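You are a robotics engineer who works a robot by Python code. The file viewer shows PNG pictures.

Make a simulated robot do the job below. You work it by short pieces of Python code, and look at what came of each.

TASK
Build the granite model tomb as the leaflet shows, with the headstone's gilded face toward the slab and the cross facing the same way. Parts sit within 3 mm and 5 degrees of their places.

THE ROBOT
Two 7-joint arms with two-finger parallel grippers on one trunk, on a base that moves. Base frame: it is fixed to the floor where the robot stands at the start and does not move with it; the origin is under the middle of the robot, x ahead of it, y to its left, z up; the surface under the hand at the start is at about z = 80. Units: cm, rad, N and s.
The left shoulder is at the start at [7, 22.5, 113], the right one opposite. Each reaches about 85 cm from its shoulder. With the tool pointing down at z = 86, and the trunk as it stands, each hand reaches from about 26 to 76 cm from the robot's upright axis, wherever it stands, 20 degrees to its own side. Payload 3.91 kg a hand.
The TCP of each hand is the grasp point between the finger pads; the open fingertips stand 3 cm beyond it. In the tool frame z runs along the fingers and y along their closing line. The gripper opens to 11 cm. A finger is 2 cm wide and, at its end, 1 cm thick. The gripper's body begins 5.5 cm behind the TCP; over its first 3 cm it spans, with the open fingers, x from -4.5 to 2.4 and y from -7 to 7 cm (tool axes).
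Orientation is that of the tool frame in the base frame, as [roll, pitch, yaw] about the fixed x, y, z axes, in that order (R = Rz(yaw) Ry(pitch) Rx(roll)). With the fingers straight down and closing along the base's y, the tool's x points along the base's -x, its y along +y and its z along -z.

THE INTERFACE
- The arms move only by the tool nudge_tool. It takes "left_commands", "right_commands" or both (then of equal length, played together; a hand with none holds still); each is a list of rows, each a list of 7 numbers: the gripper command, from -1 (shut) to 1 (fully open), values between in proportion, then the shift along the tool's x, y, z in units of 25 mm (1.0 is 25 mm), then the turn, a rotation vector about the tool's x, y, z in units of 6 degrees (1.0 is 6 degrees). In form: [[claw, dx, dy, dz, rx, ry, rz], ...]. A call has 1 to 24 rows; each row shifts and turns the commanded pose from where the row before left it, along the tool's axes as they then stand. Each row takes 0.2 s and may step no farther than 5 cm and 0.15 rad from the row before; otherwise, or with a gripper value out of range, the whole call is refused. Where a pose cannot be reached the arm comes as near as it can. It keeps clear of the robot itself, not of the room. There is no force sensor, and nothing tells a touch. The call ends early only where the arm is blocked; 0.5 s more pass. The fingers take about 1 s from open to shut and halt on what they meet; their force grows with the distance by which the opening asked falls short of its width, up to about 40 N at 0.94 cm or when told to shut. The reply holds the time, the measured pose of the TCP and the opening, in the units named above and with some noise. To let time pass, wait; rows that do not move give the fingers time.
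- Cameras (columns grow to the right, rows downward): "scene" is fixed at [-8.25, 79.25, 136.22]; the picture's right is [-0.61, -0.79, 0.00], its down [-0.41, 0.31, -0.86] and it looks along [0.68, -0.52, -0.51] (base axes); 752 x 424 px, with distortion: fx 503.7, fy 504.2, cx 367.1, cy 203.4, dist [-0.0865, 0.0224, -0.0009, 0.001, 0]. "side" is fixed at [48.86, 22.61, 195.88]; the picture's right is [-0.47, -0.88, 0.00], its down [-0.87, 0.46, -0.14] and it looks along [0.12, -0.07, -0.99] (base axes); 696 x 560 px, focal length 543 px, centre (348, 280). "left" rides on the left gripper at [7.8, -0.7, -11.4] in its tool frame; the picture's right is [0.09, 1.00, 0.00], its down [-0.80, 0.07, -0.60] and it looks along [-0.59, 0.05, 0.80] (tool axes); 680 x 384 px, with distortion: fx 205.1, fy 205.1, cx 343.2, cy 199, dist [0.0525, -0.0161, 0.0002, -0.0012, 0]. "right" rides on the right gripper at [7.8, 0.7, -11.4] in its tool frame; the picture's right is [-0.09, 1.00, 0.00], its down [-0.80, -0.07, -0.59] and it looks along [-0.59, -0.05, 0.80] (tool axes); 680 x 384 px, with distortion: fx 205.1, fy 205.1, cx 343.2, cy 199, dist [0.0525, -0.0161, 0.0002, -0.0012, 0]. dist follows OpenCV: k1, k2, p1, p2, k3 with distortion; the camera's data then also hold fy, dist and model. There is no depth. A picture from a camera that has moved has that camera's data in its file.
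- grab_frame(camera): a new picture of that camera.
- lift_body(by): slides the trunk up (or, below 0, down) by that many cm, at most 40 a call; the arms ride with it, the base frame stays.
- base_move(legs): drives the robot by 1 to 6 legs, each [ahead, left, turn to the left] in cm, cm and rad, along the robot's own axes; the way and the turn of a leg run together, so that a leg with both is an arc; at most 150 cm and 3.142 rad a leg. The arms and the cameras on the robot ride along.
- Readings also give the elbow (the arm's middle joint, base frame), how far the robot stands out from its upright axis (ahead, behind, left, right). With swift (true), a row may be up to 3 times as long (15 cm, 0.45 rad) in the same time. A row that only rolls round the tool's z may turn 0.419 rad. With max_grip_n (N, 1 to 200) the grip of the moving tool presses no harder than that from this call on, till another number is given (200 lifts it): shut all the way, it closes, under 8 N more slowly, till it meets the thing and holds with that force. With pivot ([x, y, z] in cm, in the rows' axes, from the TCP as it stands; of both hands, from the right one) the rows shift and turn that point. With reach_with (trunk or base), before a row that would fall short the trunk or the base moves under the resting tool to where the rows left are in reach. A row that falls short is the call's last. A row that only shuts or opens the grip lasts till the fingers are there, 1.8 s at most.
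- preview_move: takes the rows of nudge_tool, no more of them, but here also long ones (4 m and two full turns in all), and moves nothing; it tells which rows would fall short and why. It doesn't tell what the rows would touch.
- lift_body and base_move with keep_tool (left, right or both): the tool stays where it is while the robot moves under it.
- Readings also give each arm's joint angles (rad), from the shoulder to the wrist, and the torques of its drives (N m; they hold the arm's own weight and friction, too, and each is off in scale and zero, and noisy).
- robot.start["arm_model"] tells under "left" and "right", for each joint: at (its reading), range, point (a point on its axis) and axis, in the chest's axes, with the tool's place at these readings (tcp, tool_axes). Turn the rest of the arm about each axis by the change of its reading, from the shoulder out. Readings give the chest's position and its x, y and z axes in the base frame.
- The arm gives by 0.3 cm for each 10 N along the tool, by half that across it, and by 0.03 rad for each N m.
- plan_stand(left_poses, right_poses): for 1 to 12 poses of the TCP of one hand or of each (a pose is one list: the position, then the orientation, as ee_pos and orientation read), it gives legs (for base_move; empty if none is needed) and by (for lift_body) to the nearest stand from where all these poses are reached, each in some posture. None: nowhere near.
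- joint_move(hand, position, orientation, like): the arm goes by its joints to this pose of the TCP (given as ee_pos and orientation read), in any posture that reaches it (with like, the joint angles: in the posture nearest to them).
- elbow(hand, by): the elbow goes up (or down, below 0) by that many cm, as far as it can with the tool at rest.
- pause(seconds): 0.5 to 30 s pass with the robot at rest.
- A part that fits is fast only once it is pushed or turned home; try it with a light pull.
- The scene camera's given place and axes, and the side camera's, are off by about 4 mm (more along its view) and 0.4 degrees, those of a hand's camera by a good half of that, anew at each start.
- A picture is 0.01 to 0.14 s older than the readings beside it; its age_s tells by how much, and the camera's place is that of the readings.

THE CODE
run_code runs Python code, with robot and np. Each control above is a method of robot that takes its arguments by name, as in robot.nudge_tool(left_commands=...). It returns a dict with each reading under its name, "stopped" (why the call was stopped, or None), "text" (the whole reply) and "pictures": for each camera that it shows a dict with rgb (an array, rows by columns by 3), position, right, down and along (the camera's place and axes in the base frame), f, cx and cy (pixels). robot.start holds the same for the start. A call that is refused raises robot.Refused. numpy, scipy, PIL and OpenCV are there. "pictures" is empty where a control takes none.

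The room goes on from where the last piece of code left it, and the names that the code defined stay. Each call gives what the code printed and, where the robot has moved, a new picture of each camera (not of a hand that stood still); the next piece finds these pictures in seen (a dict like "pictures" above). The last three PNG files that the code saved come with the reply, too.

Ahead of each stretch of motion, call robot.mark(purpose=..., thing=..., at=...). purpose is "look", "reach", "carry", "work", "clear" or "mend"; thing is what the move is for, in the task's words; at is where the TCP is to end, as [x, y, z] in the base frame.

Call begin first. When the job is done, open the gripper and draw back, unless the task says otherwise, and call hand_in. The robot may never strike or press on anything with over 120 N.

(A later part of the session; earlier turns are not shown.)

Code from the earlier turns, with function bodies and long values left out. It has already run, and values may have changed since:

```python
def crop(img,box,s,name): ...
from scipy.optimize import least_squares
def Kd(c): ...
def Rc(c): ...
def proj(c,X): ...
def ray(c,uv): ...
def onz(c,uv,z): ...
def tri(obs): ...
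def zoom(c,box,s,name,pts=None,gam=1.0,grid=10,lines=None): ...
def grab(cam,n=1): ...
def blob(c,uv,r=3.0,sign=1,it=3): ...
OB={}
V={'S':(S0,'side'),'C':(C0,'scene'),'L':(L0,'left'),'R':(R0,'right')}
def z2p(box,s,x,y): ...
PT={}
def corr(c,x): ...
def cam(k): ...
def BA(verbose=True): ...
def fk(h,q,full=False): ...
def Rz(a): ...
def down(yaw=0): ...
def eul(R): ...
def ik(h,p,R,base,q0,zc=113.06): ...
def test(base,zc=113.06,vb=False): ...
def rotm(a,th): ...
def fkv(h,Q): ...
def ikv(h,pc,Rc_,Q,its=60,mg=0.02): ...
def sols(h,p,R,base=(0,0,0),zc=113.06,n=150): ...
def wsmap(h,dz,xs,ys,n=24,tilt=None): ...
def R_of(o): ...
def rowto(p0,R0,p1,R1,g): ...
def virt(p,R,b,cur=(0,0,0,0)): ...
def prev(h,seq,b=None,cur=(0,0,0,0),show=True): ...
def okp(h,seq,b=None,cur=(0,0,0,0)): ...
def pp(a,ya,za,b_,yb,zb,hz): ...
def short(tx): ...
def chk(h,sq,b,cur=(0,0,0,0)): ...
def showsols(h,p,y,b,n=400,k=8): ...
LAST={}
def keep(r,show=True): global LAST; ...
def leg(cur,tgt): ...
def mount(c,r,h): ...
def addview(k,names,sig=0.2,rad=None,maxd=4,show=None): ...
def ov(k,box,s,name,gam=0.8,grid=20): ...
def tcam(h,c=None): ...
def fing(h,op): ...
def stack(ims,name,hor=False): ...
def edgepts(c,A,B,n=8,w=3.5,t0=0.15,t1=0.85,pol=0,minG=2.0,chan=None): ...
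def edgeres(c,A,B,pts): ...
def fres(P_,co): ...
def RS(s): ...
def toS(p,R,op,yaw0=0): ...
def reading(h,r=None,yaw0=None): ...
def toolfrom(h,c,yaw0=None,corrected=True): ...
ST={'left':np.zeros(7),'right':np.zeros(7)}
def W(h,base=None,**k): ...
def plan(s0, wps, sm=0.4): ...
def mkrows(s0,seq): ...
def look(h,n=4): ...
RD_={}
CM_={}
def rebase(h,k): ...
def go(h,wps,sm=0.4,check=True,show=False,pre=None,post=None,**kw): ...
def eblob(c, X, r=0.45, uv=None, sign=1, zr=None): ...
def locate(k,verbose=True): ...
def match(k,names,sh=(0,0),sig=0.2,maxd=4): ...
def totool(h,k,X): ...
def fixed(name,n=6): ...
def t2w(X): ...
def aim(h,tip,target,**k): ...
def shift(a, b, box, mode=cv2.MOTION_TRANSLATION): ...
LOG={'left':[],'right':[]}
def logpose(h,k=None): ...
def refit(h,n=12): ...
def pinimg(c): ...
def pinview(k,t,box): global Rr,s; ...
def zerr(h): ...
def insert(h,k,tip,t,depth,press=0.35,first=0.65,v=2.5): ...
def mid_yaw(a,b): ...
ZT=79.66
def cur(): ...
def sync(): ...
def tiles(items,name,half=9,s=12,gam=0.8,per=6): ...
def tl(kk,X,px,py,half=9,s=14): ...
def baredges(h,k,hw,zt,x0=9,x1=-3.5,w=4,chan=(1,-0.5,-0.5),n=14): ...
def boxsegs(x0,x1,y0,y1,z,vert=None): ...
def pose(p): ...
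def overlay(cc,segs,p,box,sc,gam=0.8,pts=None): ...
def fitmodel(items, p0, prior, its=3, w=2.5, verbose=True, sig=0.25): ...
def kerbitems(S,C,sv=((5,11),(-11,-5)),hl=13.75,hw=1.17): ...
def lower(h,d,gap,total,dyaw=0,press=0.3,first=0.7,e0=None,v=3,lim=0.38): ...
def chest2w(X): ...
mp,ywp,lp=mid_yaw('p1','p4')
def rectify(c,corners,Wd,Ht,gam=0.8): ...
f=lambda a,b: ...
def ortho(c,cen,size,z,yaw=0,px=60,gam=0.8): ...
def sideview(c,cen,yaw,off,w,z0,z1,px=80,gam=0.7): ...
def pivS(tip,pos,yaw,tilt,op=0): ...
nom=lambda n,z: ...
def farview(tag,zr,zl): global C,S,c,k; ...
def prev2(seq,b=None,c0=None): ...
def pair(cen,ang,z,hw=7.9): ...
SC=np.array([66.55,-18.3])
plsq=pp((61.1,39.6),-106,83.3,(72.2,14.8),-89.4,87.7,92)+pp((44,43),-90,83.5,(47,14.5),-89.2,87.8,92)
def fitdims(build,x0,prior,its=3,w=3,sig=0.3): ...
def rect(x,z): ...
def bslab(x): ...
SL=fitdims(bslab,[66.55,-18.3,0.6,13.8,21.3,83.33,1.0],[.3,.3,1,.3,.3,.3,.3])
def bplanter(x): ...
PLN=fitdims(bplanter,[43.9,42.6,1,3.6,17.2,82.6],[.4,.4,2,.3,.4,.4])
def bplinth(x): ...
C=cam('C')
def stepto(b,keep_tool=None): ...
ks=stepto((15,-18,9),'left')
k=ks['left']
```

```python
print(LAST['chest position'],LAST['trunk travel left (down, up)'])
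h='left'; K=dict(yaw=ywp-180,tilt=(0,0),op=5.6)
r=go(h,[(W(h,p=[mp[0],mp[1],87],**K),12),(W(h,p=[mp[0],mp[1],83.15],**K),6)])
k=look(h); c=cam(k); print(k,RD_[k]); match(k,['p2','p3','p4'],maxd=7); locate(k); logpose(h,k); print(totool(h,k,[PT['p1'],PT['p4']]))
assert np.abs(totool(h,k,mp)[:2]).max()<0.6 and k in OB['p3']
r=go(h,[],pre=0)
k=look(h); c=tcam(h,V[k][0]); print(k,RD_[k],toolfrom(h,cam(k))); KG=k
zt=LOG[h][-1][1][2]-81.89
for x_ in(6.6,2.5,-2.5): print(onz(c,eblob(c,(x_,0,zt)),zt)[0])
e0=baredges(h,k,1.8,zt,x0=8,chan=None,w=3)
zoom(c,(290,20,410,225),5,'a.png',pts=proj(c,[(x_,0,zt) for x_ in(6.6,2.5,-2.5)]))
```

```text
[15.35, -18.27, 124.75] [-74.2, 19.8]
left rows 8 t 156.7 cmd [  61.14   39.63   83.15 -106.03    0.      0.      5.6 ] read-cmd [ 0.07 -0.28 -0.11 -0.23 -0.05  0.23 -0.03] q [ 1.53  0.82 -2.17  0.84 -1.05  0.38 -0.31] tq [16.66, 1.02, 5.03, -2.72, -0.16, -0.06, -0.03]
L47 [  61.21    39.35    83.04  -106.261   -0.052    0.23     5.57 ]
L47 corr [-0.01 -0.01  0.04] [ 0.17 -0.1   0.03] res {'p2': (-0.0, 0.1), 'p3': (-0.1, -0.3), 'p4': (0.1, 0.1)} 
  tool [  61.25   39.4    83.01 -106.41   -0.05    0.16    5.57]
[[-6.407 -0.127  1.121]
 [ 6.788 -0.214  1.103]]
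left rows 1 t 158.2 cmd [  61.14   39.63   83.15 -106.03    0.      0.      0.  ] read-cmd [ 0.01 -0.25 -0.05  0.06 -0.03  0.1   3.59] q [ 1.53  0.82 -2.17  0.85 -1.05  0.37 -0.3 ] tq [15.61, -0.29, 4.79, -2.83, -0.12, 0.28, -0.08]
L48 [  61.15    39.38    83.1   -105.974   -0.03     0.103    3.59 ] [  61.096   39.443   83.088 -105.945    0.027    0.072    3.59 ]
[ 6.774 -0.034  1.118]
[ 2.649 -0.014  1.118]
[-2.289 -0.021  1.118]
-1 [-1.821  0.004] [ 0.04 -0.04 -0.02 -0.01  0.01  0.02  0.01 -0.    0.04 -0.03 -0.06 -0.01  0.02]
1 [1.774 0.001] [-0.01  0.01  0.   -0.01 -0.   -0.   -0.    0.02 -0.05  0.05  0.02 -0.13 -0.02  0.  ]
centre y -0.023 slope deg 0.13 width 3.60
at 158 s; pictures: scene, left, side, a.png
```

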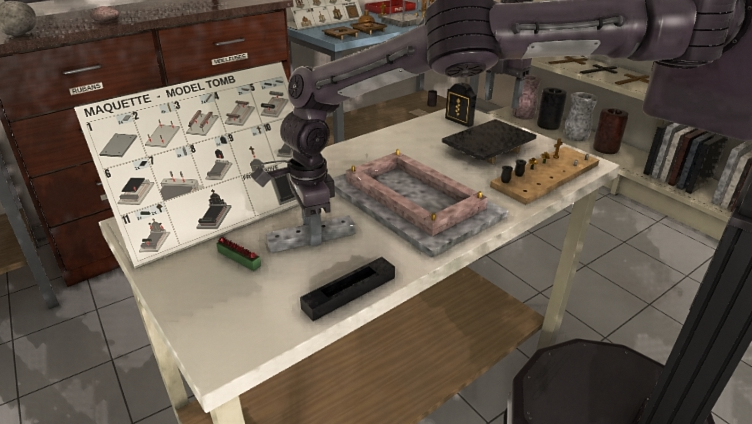

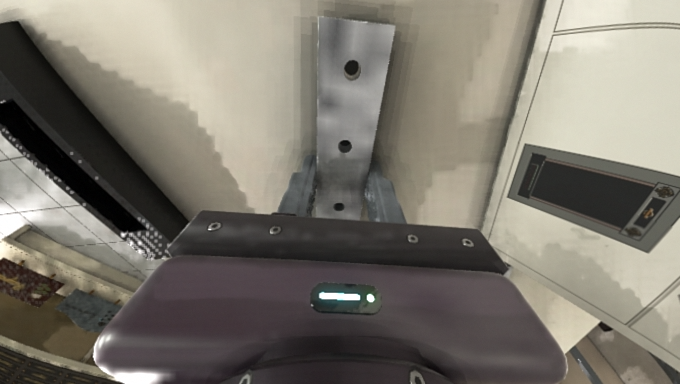

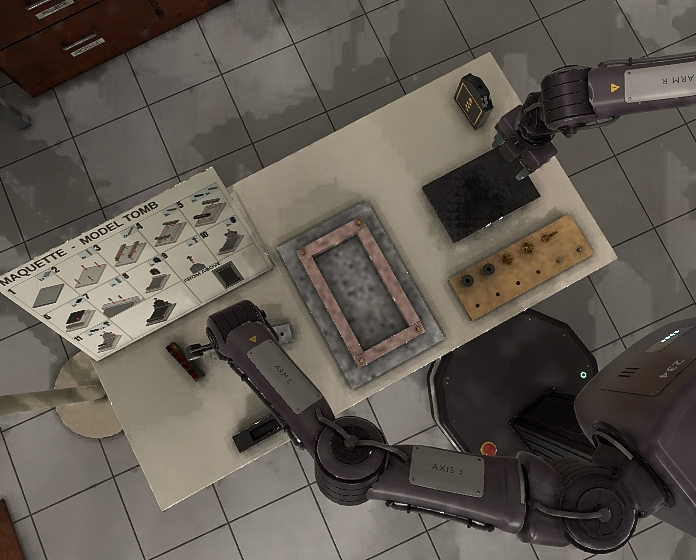

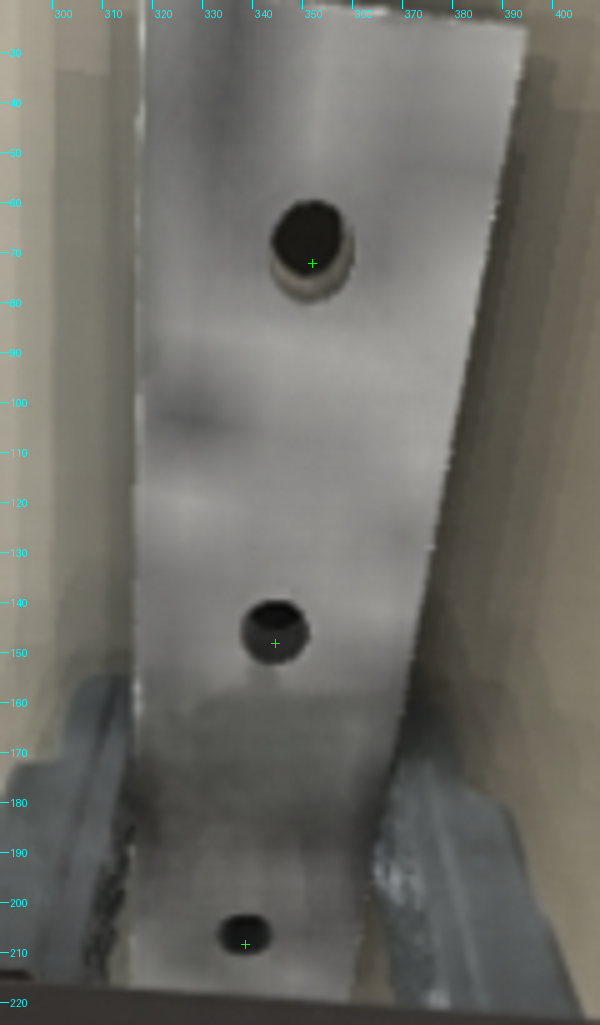

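```python
HA=np.array([6.76,-0.02,1.12]); HB=np.array([-6.42,-0.03,1.12]); DN=np.array([0,0,2.22]); MID=(HA+HB)/2+DN
hm,hyw,_=mid_yaw('hFR','hFL'); t=np.r_[hm[:2],85.08]; P2=dict(yaw=hyw-180,tilt=(0,0)); refit(h)
robot.mark(purpose='carry',thing='plinth',at=[hm[0],hm[1],87.4])
r=go(h,[(W(h,z=85.3),6),(W(h,z=89.6,y=ST[h][1]-0.8),12),(W(h,p=[63,33,91]),16),(aim(h,MID,t+[-0.6,1.0,2.9],**P2),18),(aim(h,MID,t+[0,0,2.3],**P2),6),(aim(h,MID,t+[0,0,0.6],**P2),4)])
k=look(h); c=cam(k); print(k,RD_[k],toolfrom(h,c)); V['S25']=(grab('side',6),'side'); V['C25']=(grab('scene',6),'scene'); S=cam('S25'); C=cam('C25')
s=(toolfrom(h,c)+RD_[k])/2; Rr=RS(s); print(t2w(HA+DN),t2w(HB+DN),PT['hFL'],PT['hFR'])
tiles([(kk,[t2w(H),nom(n,85.08)]) for kk in('S25','C25') for H,n in((HA,'hFL'),(HB,'hFR'))]+[(tcam(h,V[k][0]),[HA,HA+DN,HA+DN+[0,0,0.6]])],'a.png',half=12,s=12,per=5)
```

```text
refit left [-0.06  0.   -0.2 ] [ 0.1  -0.14 -0.07] last res [ 0.02 -0.08 -0.07 -0.18  0.01  0.16]
left rows 17 t 162.0 cmd [ 72.23  14.66  89.02 -89.35   0.     0.     0.  ] read-cmd [ 0.01 -0.28  0.14 -0.01  0.   -0.03  3.59] q [ 1.58  0.42 -1.94  0.93 -1.28  0.22  0.4 ] tq [21.08, -0.33, 6.86, -1.64, 0.05, 0.02, -0.05]
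L49 [ 72.24   14.38   89.16  -89.358   0.     -0.034   3.59 ] [ 72.429  14.405  89.208 -89.353   0.032  -0.157   3.59 ]
[72.244 21.153 85.846] [72.382  7.973 85.842] [72.127 21.402 81.288] [72.277  8.248 81.269]
at 162 s; pictures: scene, left, side, a.png
```

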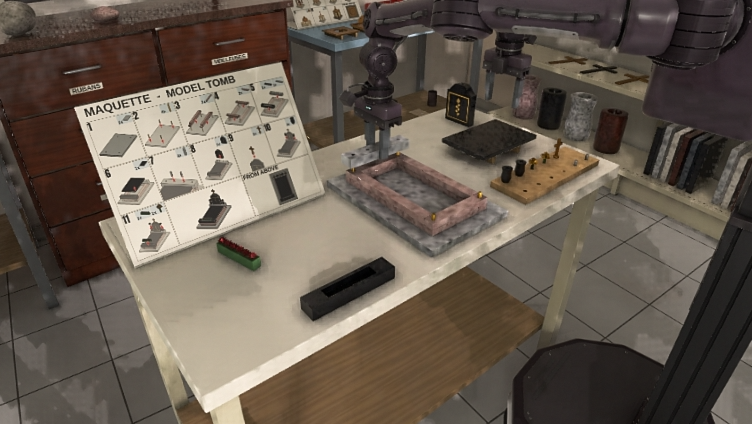

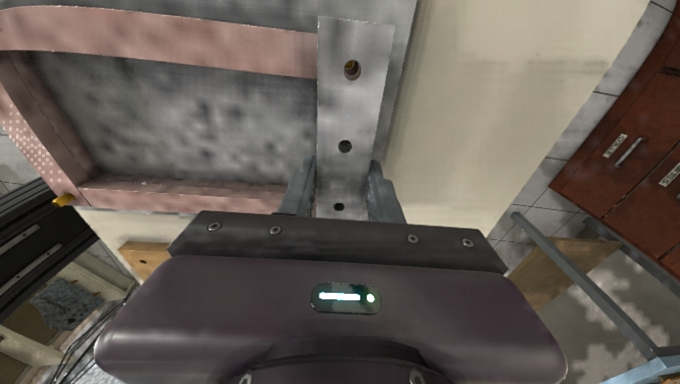

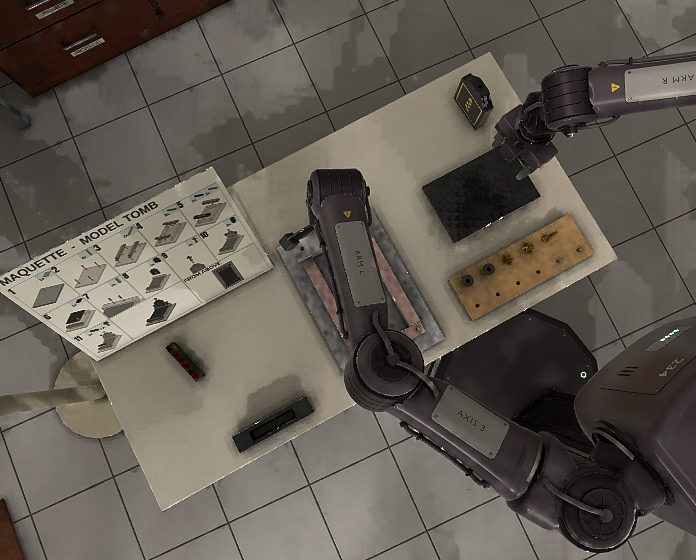

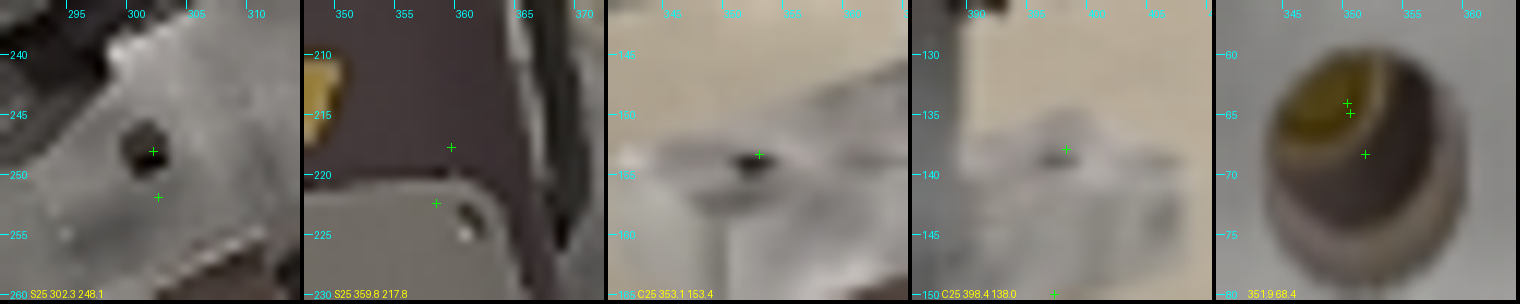

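```python
ct=tcam(h); dtool=onz(ct,(347.8,61.9),3.95)[0]-(HA+DN+[0,0,0.61]); dw=Rr@dtool; print(dtool,dw)
d=0.5*(dw[:2]+np.array([-0.15,0.15])); print(d)
e=lower(h,d,0.62,1.65,first=0.55)
k=look(h); c=cam(k); print(k,RD_[k],toolfrom(h,c)); V['S26']=(grab('side',6),'side'); V['C26']=(grab('scene',6),'scene'); S=cam('S26'); C=cam('C26')
PB=boxsegs(-8.5,8.5,-1.8,1.8,2.2)+boxsegs(-8.5,8.5,-1.8,1.8,0)
stack([ortho(S,PT['hFL'],(5,5),86.27,0.7,85),overlay(C,PB,np.r_[hm[:2],84.07,hyw,0,0],(335,130,415,185),9,pts=[nom('hFR',86.27),nom('hFL',86.27)]),zoom(c,(335,50,370,90),10,None)],'a.png',True)
```

```text
[ 0.096 -0.176 -0.   ] [-0.178  0.094 -0.   ]
[-0.164  0.122]
left rows 6 t 163.6 cmd [ 72.07  14.78  87.85 -89.35   0.     0.     0.  ] read-cmd [ 0.06 -0.16 -0.19 -0.01  0.   -0.03  3.59] q [ 1.56  0.42 -1.94  0.92 -1.26  0.21  0.39] tq [21.7, 0.43, 6.95, -1.29, -0.02, -0.08, 0.04]
err at entry [-0.03  0.16 -0.31]
left rows 4 t 164.6 cmd [ 72.07  14.78  87.07 -89.35   0.     0.     0.  ] read-cmd [-0.02 -0.22  0.42 -0.01  0.   -0.09  3.59] q [ 1.54  0.41 -1.94  0.9  -1.24  0.21  0.39] tq [16.05, -0.73, 4.93, -0.87, -0.07, 0.24, -0.03]
err at end [-0.04  0.04  0.26]
L50 [ 72.05   14.56   87.49  -89.358   0.001  -0.091   3.59 ] [ 72.208  14.553  87.497 -89.553   0.039  -0.136   3.59 ]
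at 165 s; pictures: scene, left, side, a.png
```

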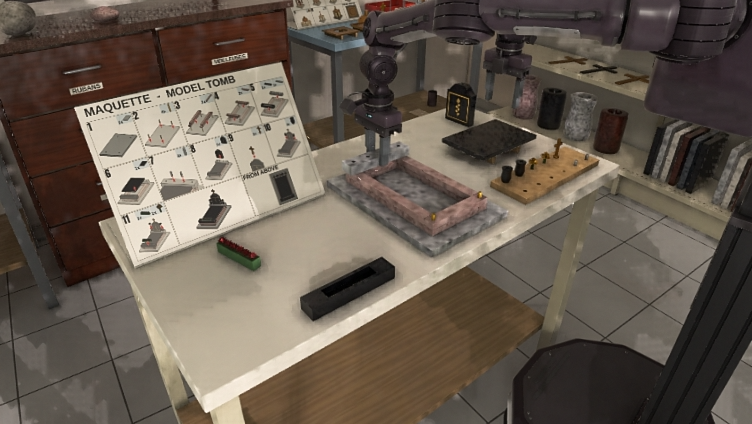

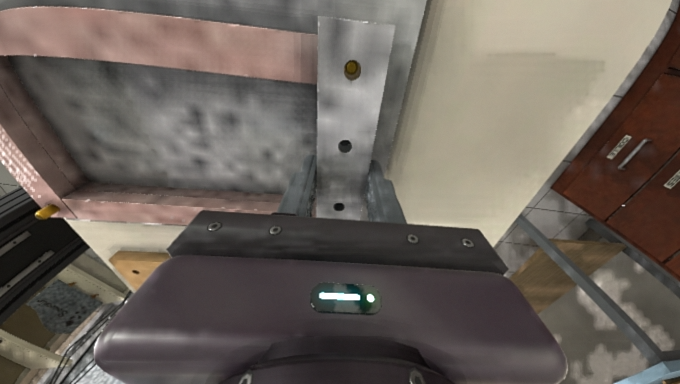

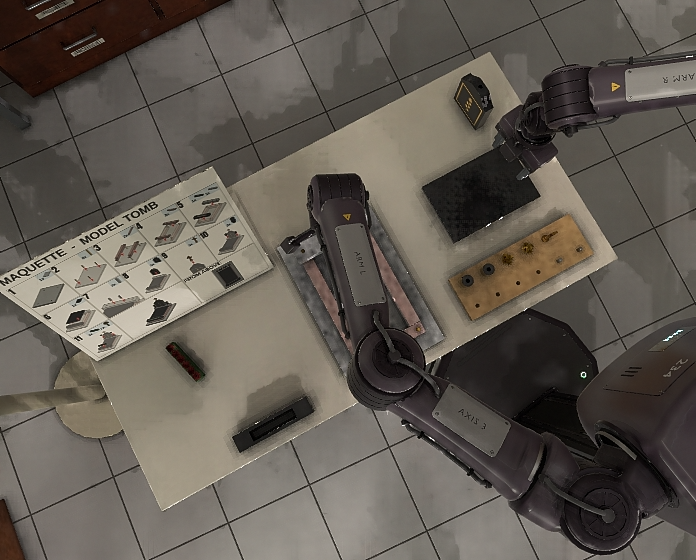

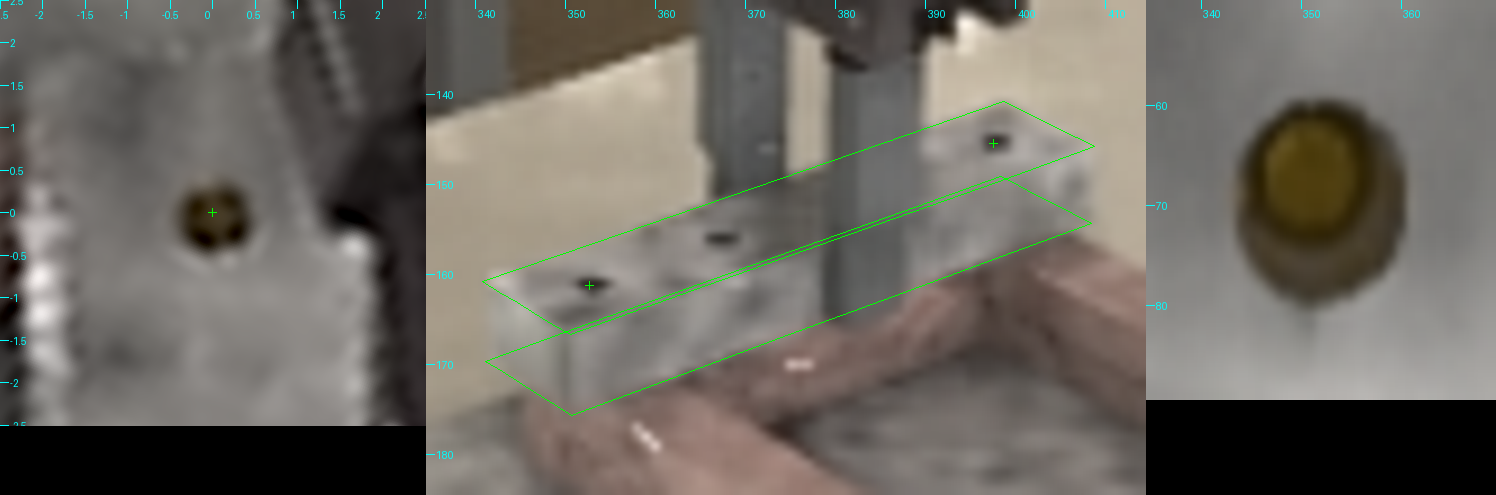

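```python
LOG[h].append([CM_['L49'],(RD_['L49']+toolfrom(h,cam('L49')))/2]); refit(h)
pc=np.array([43.885,43.01]); K=dict(yaw=PLN[2]-90,tilt=(0,0),op=5.6)
robot.mark(purpose='clear',thing='plinth',at=[72,14.6,91])
r=go(h,[],pre=5.6)
robot.mark(purpose='reach',thing='planter',at=[pc[0],pc[1],83.15])
r=go(h,[(W(h,z=90.3),8),(W(h,d=[-1.5,1.5,4.8]),14),(W(h,p=[pc[0]+1.5,pc[1]-1.5,90],**K),20),(W(h,p=[pc[0],pc[1],87],**K),8)])
k=look(h); c=cam(k); print(k,RD_[k],toolfrom(h,c)); V['S27']=(grab('side',6),'side'); V['C27']=(grab('scene',6),'scene'); S=cam('S27'); C=cam('C27')
ct=tcam(h,V[k][0])
def planterfit(ct,zt,x0):
    def bb(x):
        T=pose([x[0],x[1],x[3],x[2]]); k8=dict(n=8,minG=2); k4=dict(n=4,minG=2,t0=.2,t1=.8)
        return [(ct,T((8.5,-1.8,0)),T((8.5,1.8,0)),k4),(ct,T((8,-1.8,0)),T((1.5,-1.8,0)),k8),(ct,T((8,1.8,0)),T((1.5,1.8,0)),k8),(ct,T((5,-1.1,0)),T((5,1.1,0)),k4),(ct,T((4.5,-1.1,0)),T((-3,-1.1,0)),k8),(ct,T((4.5,1.1,0)),T((-3,1.1,0)),k8)]
    x=fitdims(bb,[x0[0],x0[1],0,zt],[.3,.3,1,.08],w=4); return x,[proj(ct,np.linspace(A,B,5)) for _,A,B,_ in bb(x)]
xp,Ls=planterfit(ct,(RD_[k][2]+toolfrom(h,c)[2])/2-82.27,totool(h,k,np.r_[pc,82.27]))
zoom(ct,(280,10,420,225),4,'a.png',gam=0.5,lines=Ls)
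```

```text
refit left [-0.04 -0.07  0.02] [ 0.03 -0.08  0.07] last res [ 0.07 -0.18  0.08 -0.03  0.06 -0.03]
left rows 1 t 166.1 cmd [ 72.11  14.7   87.16 -89.33  -0.04  -0.07   5.6 ] read-cmd [-0.01 -0.09 -0.06  0.43 -0.13  0.03 -0.04] q [ 1.53  0.41 -1.94  0.9  -1.23  0.21  0.4 ] tq [19.6, 0.36, 5.95, -0.87, -0.05, -0.07, 0.0]
left rows 17 t 170.7 cmd [ 43.88  43.01  87.   -89.2    0.     0.     5.6 ] read-cmd [-0.14 -0.21  0.31  0.31 -0.17 -0.04 -0.04] q [ 1.66  1.49 -2.04  1.45 -1.2   0.05 -0.17] tq [8.43, -1.84, 7.51, -0.36, -0.06, 0.01, 0.03]
L51 [ 43.74   42.8    87.31  -88.9    -0.171  -0.037   5.56 ] [ 43.865  42.912  87.178 -88.912  -0.115  -0.137   5.56 ]
fit [ 0.009 -0.021  0.493  4.997] sd [0.01 0.01 0.16 0.05]
   ['4:-0.1', '8:-0.2', '8:0.1', '4:0.1', '8:0.1', '8:-0.0']
at 171 s; pictures: scene, left, side, a.png
```

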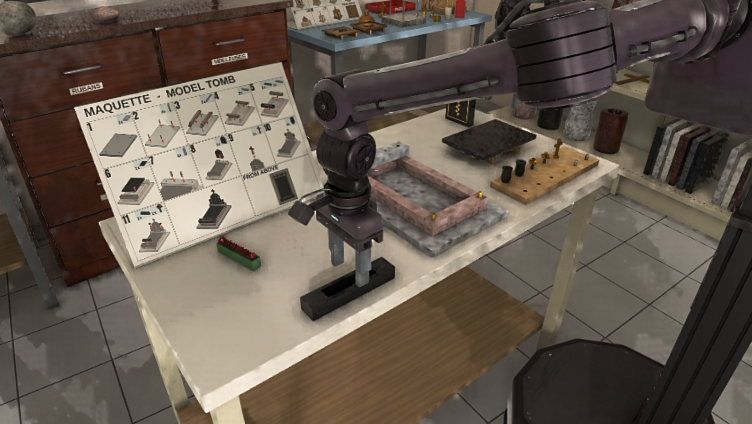

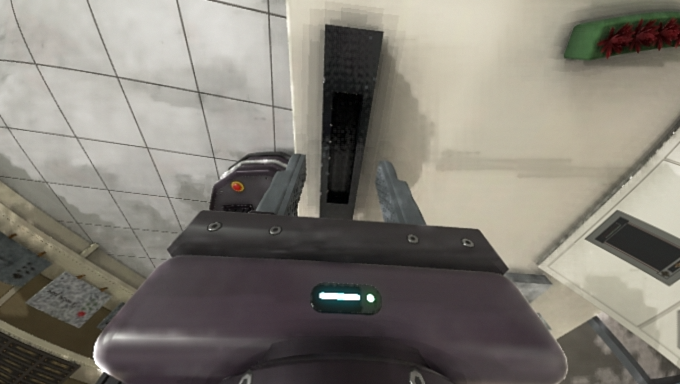

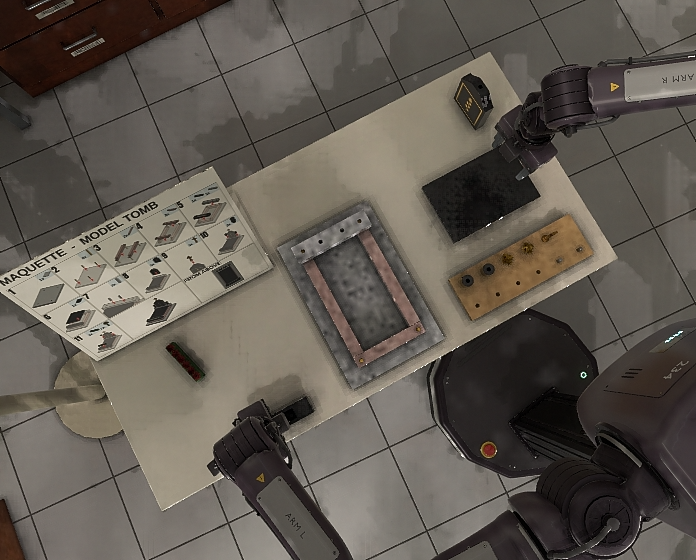

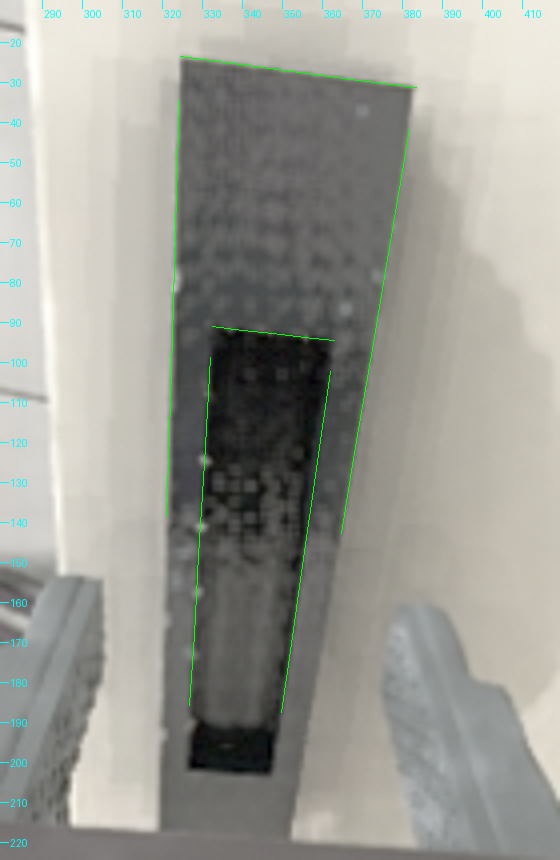

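```python
hm,hyw,_=mid_yaw('hFR','hFL'); ax=Rz(hyw)@[1,0,0]
for n,o in(('q1',-6.6),('q2',-2.5),('q3',2.5),('q4',6.6)): PT[n]=np.r_[hm[:2],86.29]+ax*o; OB[n]={}
for kk in('S27','C27'): match(kk,['q1','q2','q3','q4'])
for n in('q1','q2','q3','q4'):
    print(n,tri([(cam(kk),uv) for kk,uv in OB[n].items()])[0]-PT[n],onz(S,OB[n]['S27'],86.29)[0]-PT[n])
r=go(h,[(W(h,d=[0,0,-4.1],yaw=ST[h][3]-0.4),6)],post=0)
k=look(h); c=cam(k); print(k,RD_[k],toolfrom(h,c)); KG=k; ct=tcam(h,V[k][0])
xp,Ls=planterfit(ct,(RD_[k][2]+toolfrom(h,c)[2])/2-82.27,(0,0))
MID=np.array([xp[0],xp[1],xp[3]+2.6]); HA=MID+Rz(xp[2])@[6.6,0,0]; HB=MID-Rz(xp[2])@[6.6,0,0]
hm,hyw,_=mid_yaw('hNR','hNL'); t=np.r_[hm[:2],85.08]; P2=dict(yaw=hyw-180+xp[2],tilt=(0,0))
robot.mark(purpose='carry',thing='planter',at=[hm[0],hm[1],87.5])
r=go(h,[(W(h,z=85.3),6),(W(h,z=89.8,y=ST[h][1]-0.8),12),(W(h,p=[44.8,36,91]),16),(aim(h,MID,t+[-0.2,1.1,2.9],**P2),18),(aim(h,MID,t+[0,0.15,2.3],**P2),6),(aim(h,MID,t+[0,0.15,0.6],**P2),4)])
k=look(h); c=cam(k); print(k,RD_[k],toolfrom(h,c)); V['S28']=(grab('side',6),'side'); V['C28']=(grab('scene',6),'scene'); S=cam('S28'); C=cam('C28')
s=(toolfrom(h,c)+RD_[k])/2; Rr=RS(s); print(t2w(HA),t2w(HB),PT['hNL'],PT['hNR'])
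PP=boxsegs(-8.5,8.5,-1.8,1.8,2.6)+boxsegs(-8.5,8.5,-1.8,1.8,0); p0=np.r_[t2w(MID),s[3]+180-xp[2],0,0]
stack([overlay(S,PP[:4],p0,(340,305,440,380),7),overlay(C,PP,p0,(410,165,500,225),9)],'a.png',True)
```

```text
q1 [ 0.074 -0.065 -0.073] [ 0.049 -0.065  0.   ]
q2 [-0.001 -0.141 -0.058] [ 0.031 -0.087  0.   ]
q3 [0.04  0.091 0.478] [ 0.016 -0.076  0.   ]
q4 [-0.097 -0.343 -0.516] [-0.003 -0.099  0.   ]
left rows 7 t 173.5 cmd [ 43.88  43.01  82.9  -89.6    0.     0.     0.  ] read-cmd [-0.1  -0.12  0.06  0.25  0.   -0.09  3.56] q [ 1.55  1.42 -2.07  1.39 -1.05  0.08 -0.15] tq [9.28, -0.28, 7.76, -0.68, 0.02, 0.1, -0.02]
L52 [ 43.78   42.89   82.96  -89.358   0.001  -0.091   3.56 ] [ 43.939  42.912  83.067 -89.321   0.015   0.067   3.56 ]
fit [0.096 0.006 0.017 0.808] sd [0.01 0.01 0.12 0.03]
   ['4:-0.1', '8:-0.1', '8:0.1', '4:0.1', '8:0.1', '8:-0.1']
left rows 17 t 177.5 cmd [ 47.01  14.58  89.09 -89.09   0.     0.     0.  ] read-cmd [ 0.03 -0.09 -0.01  0.31  0.06 -0.09  3.56] q [ 1.66  1.16 -2.01  2.12 -1.24 -0.16  0.78] tq [10.95, -1.27, 8.0, 1.13, -0.05, 0.12, -0.06]
L53 [ 47.04   14.49   89.08  -88.785   0.059  -0.09    3.56 ] [ 47.168  14.515  89.099 -88.812   0.093  -0.132   3.56 ]
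[46.978 21.202 85.69 ] [47.251  8.005 85.673] [46.91  21.113 81.27 ] [47.116  7.93  81.269]
at 178 s; pictures: scene, left, side, a.png
```

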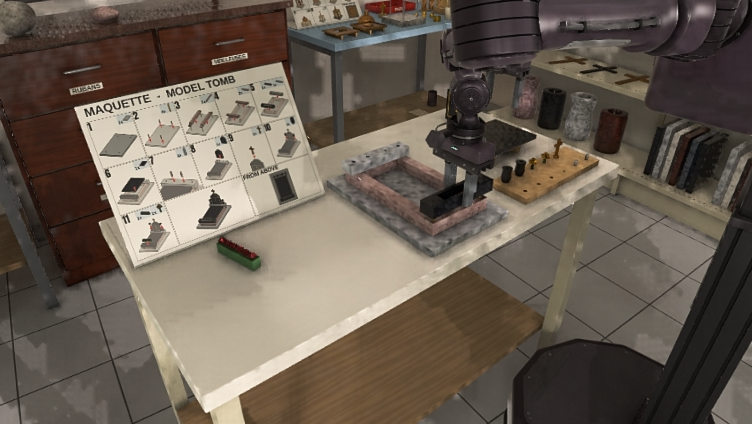

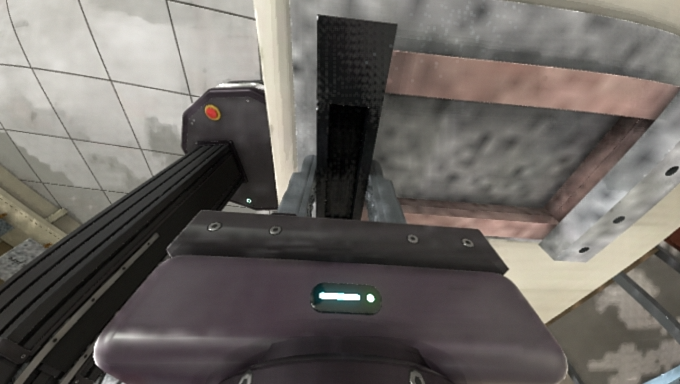

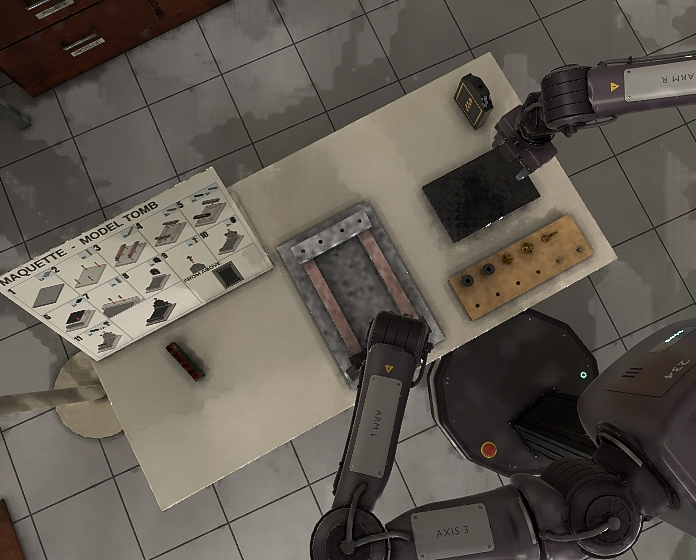

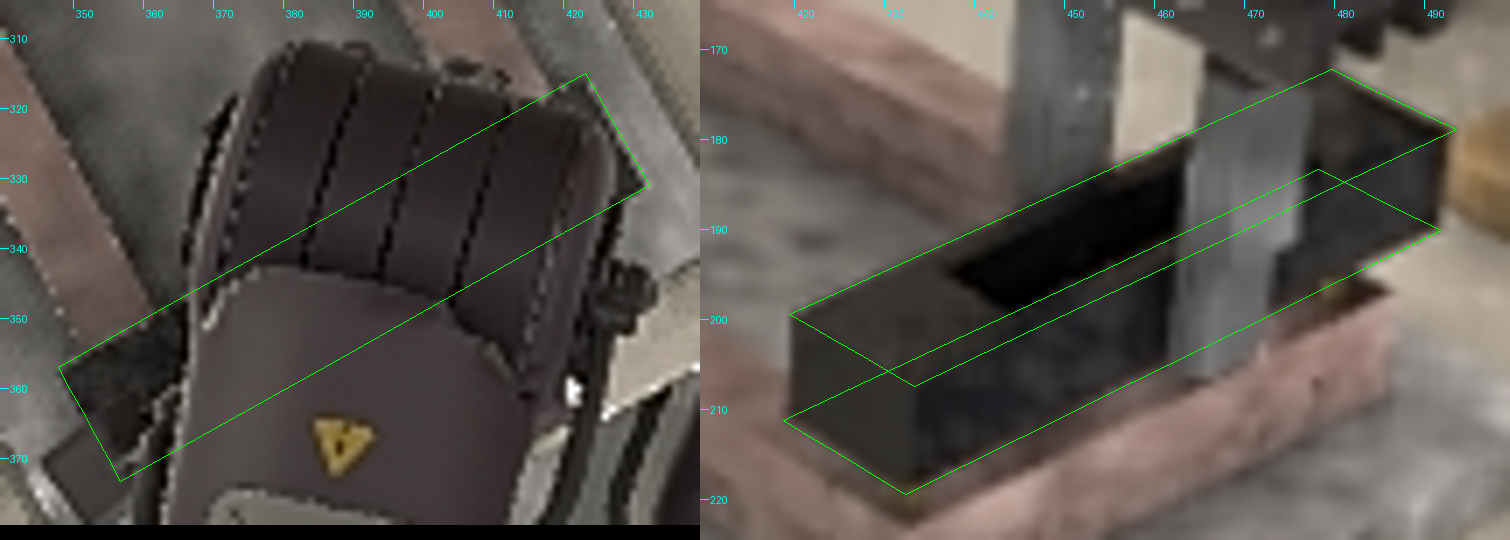

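```python
for n in('q1','q2','q3','q4'):
    PT[n]=onz(cam('S27'),OB[n]['S27'],86.29)[0]; OB[n].pop('C27')
qm,qyw,_=mid_yaw('q1','q4'); qa=Rz(qyw)@[1,0,0]; qm=np.mean([PT[n] for n in('q1','q2','q3','q4')],0)
for n,o in(('q1',-6.59),('q2',-2.5),('q3',2.5),('q4',6.59)): PT[n]=qm+qa*o
print(qm,qyw)
match('L53',['q1','q2'],maxd=6); locate('L53'); s=toolfrom(h,cam('L53')); Rr=RS(s); print(t2w(HA),t2w(HB))
k4=dict(n=4,minG=3,t0=.2,t1=.8); hl,hw=8.5,1.8
it=[(S,(hl,-hw,2.6),(hl,hw,2.6),dict(n=3,t0=.1,t1=.4)),(S,(hl,-hw,2.6),(5.5,-hw,2.6),k4),(S,(-hl,0.5,2.6),(-hl,hw,2.6),dict(n=3)),
    (C,(hl,-hw,0),(hl,-hw,2.6),k4),(C,(hl,-hw,2.6),(4,-hw,2.6),k4),(C,(hl,-hw,0),(hl,hw,0),k4),(C,(-hl,hw,0),(-hl,hw,2.6),k4),(C,(-hl,hw,0),(-6.6,hw,0),k4),(C,(2,-hw,2.6),(-0.5,-hw,2.6),k4),(C,(-hl,-0.5,2.6),(-hl,hw,2.6),k4)]
pk=fitmodel(it,p0,[.15,.15,.15,.15,.15,.1]); print(pose(pk)([(6.6,0,0),(-6.6,0,0)]))
tiles([(kk,[nom('h'+n,85.08)]) for kk in('S27','C27') for n in('NR','NL')],'b.png',per=4,s=16,half=7)
```

```text
[72.225 14.743 86.29 ] 90.88214354309302
L53 corr [ 0.01 -0.02  0.01] [-0.07 -0.01 -0.02] res {'q1': (-0.1, 0.1), 'q2': (0.1, -0.1)} 
  tool [ 47.09  14.53  89.1  -88.83   0.1   -0.12   3.56]
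[46.966 21.229 85.709] [47.231  8.032 85.686]
fit [47.057 14.697 85.771 91.711 -0.256 -0.002] sd [0.02 0.02 0.03 0.16 0.18 0.1 ]
   ['3:-0.0', '4:-0.0', '3:0.3', '4:0.2', '4:0.1', '4:-0.3', '4:-0.1', '4:0.1', '4:-0.1', '4:0.2']
[[46.86  21.294 85.8  ]
 [47.254  8.1   85.741]]
at 178 s; pictures: b.png
```

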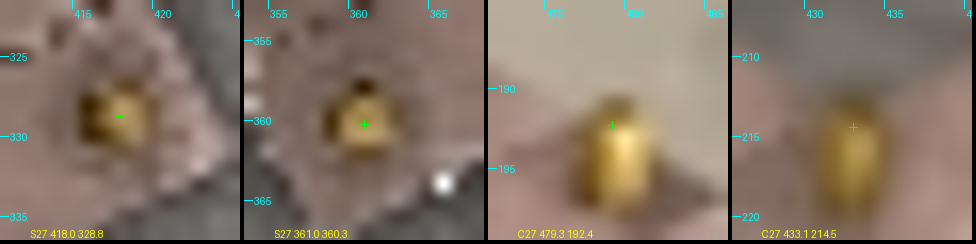

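```python
e=lower(h,(-0.07,-0.15),0.64,1.66,dyaw=-0.45,first=0.55)
k=look(h); c=cam(k); match(k,['q1','q2'],maxd=6); locate(k); print(RD_[k]); V['S29']=(grab('side',6),'side'); V['C29']=(grab('scene',6),'scene'); S=cam('S29'); C=cam('C29')
p0=np.r_[hm[:2],84.07,hyw,0,0]
stack([overlay(S,PP[:4],p0,(340,305,440,380),6),overlay(C,PP,p0,(410,170,500,230),8)],'a.png',True)
```

```text
left rows 6 t 179.0 cmd [ 46.94  14.43  87.9  -89.54   0.     0.     0.  ] read-cmd [-0.11 -0.23  0.05  0.24 -0.11 -0.04  3.56] q [ 1.63  1.15 -2.02  2.1  -1.21 -0.18  0.77] tq [11.36, -0.56, 7.86, 1.51, -0.09, -0.05, -0.06]
err at entry [-0.16 -0.13  0.04]
left rows 4 t 180.1 cmd [ 46.94  14.43  87.13 -89.54   0.     0.     0.  ] read-cmd [ 0.01 -0.07  0.21  0.24 -0.11 -0.15  3.56] q [ 1.61  1.14 -2.02  2.09 -1.2  -0.19  0.76] tq [9.96, 0.41, 6.26, 0.87, -0.57, -0.48, -0.1]
err at end [-0.02 -0.05  0.29]
L54 corr [ 0.03  0.01 -0.03] [-0.02 -0.21 -0.08] res {'q1': (-0.1, 0.1), 'q2': (0.1, -0.1)} 
  tool [ 47.04  14.46  87.43 -89.31   0.01  -0.16   3.56]
[ 46.95   14.36   87.34  -89.301  -0.113  -0.15    3.56 ]
at 180 s; pictures: scene, left, side, a.png
```

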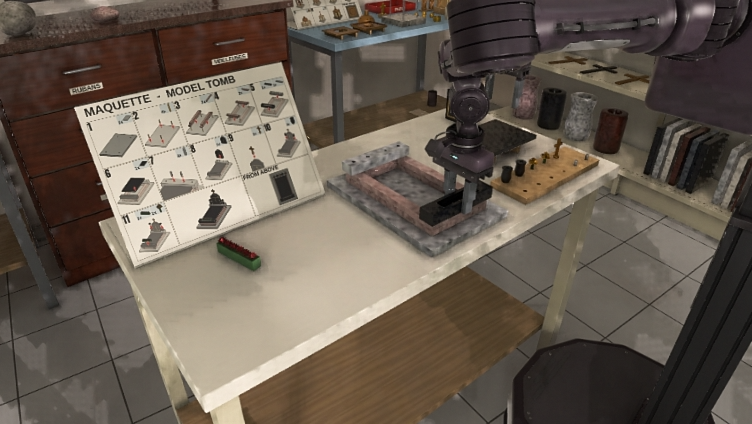

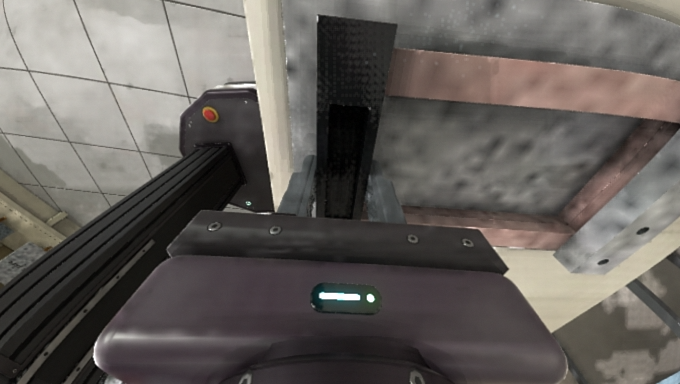

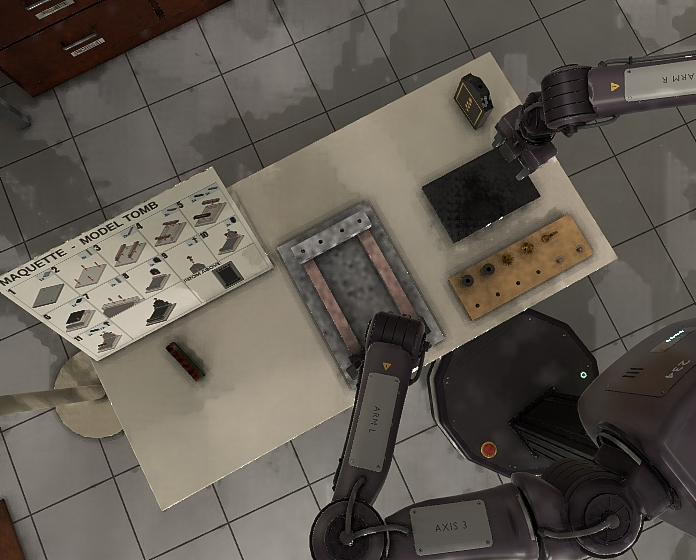

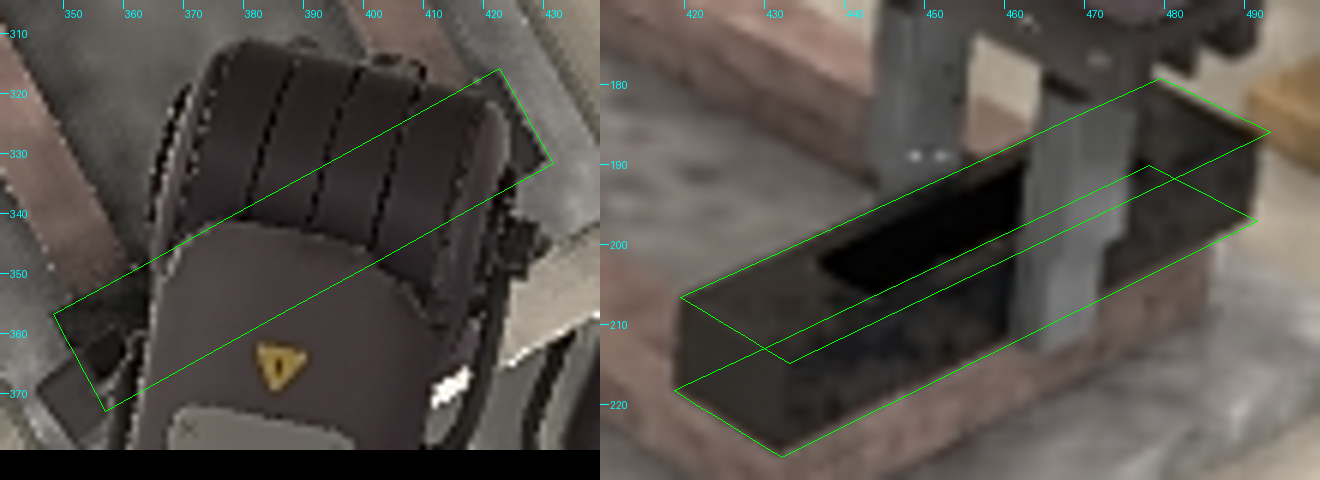

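```python
LOG['left'].append([CM_['L53'],toolfrom('left',cam('L53'))]); LOG['left'].append([CM_['L51'],(RD_['L51']+toolfrom('left',cam('L51')))/2]); refit('left')
robot.mark(purpose='clear',thing='planter',at=[47,14.5,91])
r=go('left',[],pre=5.8)
def PS(cen,ang,z,hw,op=11):
    d=Rz(ang)@[hw,0,0]; c_=np.r_[cen[:2],z]; return np.r_[c_-d,ang,0,0,op,c_+d,180+ang,0,0,op]
SC=SL[:2].copy(); SA=SL[2]
T=PS(SC,SA,89,8.7); T2=PS(SC,SA,91.5,8.9); L_=ST['left']; R_=ST['right']
robot.mark(purpose='reach',thing='slab',at=[float(T[0]),float(T[1]),85.6])
w1=np.r_[W('left',z=90.6),W('right',d=[0.5,0.4,0],yaw=R_[3]+8)]
w2=np.r_[W('left',d=[1,-2.5,5.8],yaw=-80,op=6.5),W('right',d=[1.5,1.2,0],yaw=R_[3]+22,op=8)]
w3=T2.copy(); w3[:2]+=[-0.8,1.5]; w3[3]-=4; w3[10]-=3
r=go('both',[(w1,10),(w2,14),(w3,20),(T2,8),(T,7)])
kL=look('left'); kR=look('right'); V['S30']=(grab('side',6),'side'); V['C30']=(grab('scene',6),'scene')
for a,k in(('left',kL),('right',kR)):
    c=cam(k); print(k,RD_[k].round(2),toolfrom(a,c).round(2))
stack([zoom(cam(k),(100,0,580,240),2,None,gam=0.6,grid=20,lines=[proj(cam(k),np.linspace(t_[i],t_[(i+1)%4],20)) for t_ in(rect(SL,83.42),) for i in range(4)]) for k in(kL,kR)],'a.png')
```

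```text
refit left [ 0.02 -0.01  0.16] [ 0.   -0.05  0.04] last res [-0.05 -0.07  0.2   0.14 -0.17 -0.08]
left rows 1 t 181.3 cmd [ 46.98  14.35  87.16 -89.39   0.02  -0.01   5.8 ] read-cmd [ 0.02  0.05  0.1   0.09 -0.14 -0.03  0.  ] q [ 1.61  1.14 -2.02  2.08 -1.19 -0.19  0.75] tq [10.21, -1.02, 7.04, 1.38, 0.0, 0.09, -0.06]
left rows 18 t 186.0 cmd [ 57.82 -18.34  89.     0.5    0.     0.    11.  ] read-cmd [-0.19  0.1  -0.05  0.05 -0.03  0.06 -0.14] q [ 1.59 -0.   -1.88  1.48 -1.26  0.04  2.92] tq [15.07, -0.47, 7.82, -0.22, 0.0, 0.06, -0.02]
right rows 18 t 186.0 cmd [ 75.22 -18.19  89.   180.5    0.     0.    11.  ] read-cmd [-0.22 -0.    0.   -0.27  0.03  0.29 -0.02] q [ 1.7   0.13 -2.2   1.06 -1.08  0.41 -0.43] tq [18.52, 0.3, 5.08, -3.9, 0.05, -0.15, -0.04]
L55 [ 57.63 -18.24  88.95   0.55  -0.03   0.06  10.86] [ 57.71 -18.27  88.86   0.47  -0.11   0.05  10.86]
R56 [ 75.   -18.19  89.   180.23   0.03   0.29  10.98] [ 74.98 -18.34  89.11 180.51   0.12   0.31  10.98]
at 186 s; pictures: scene, right, left, side, a.png
```

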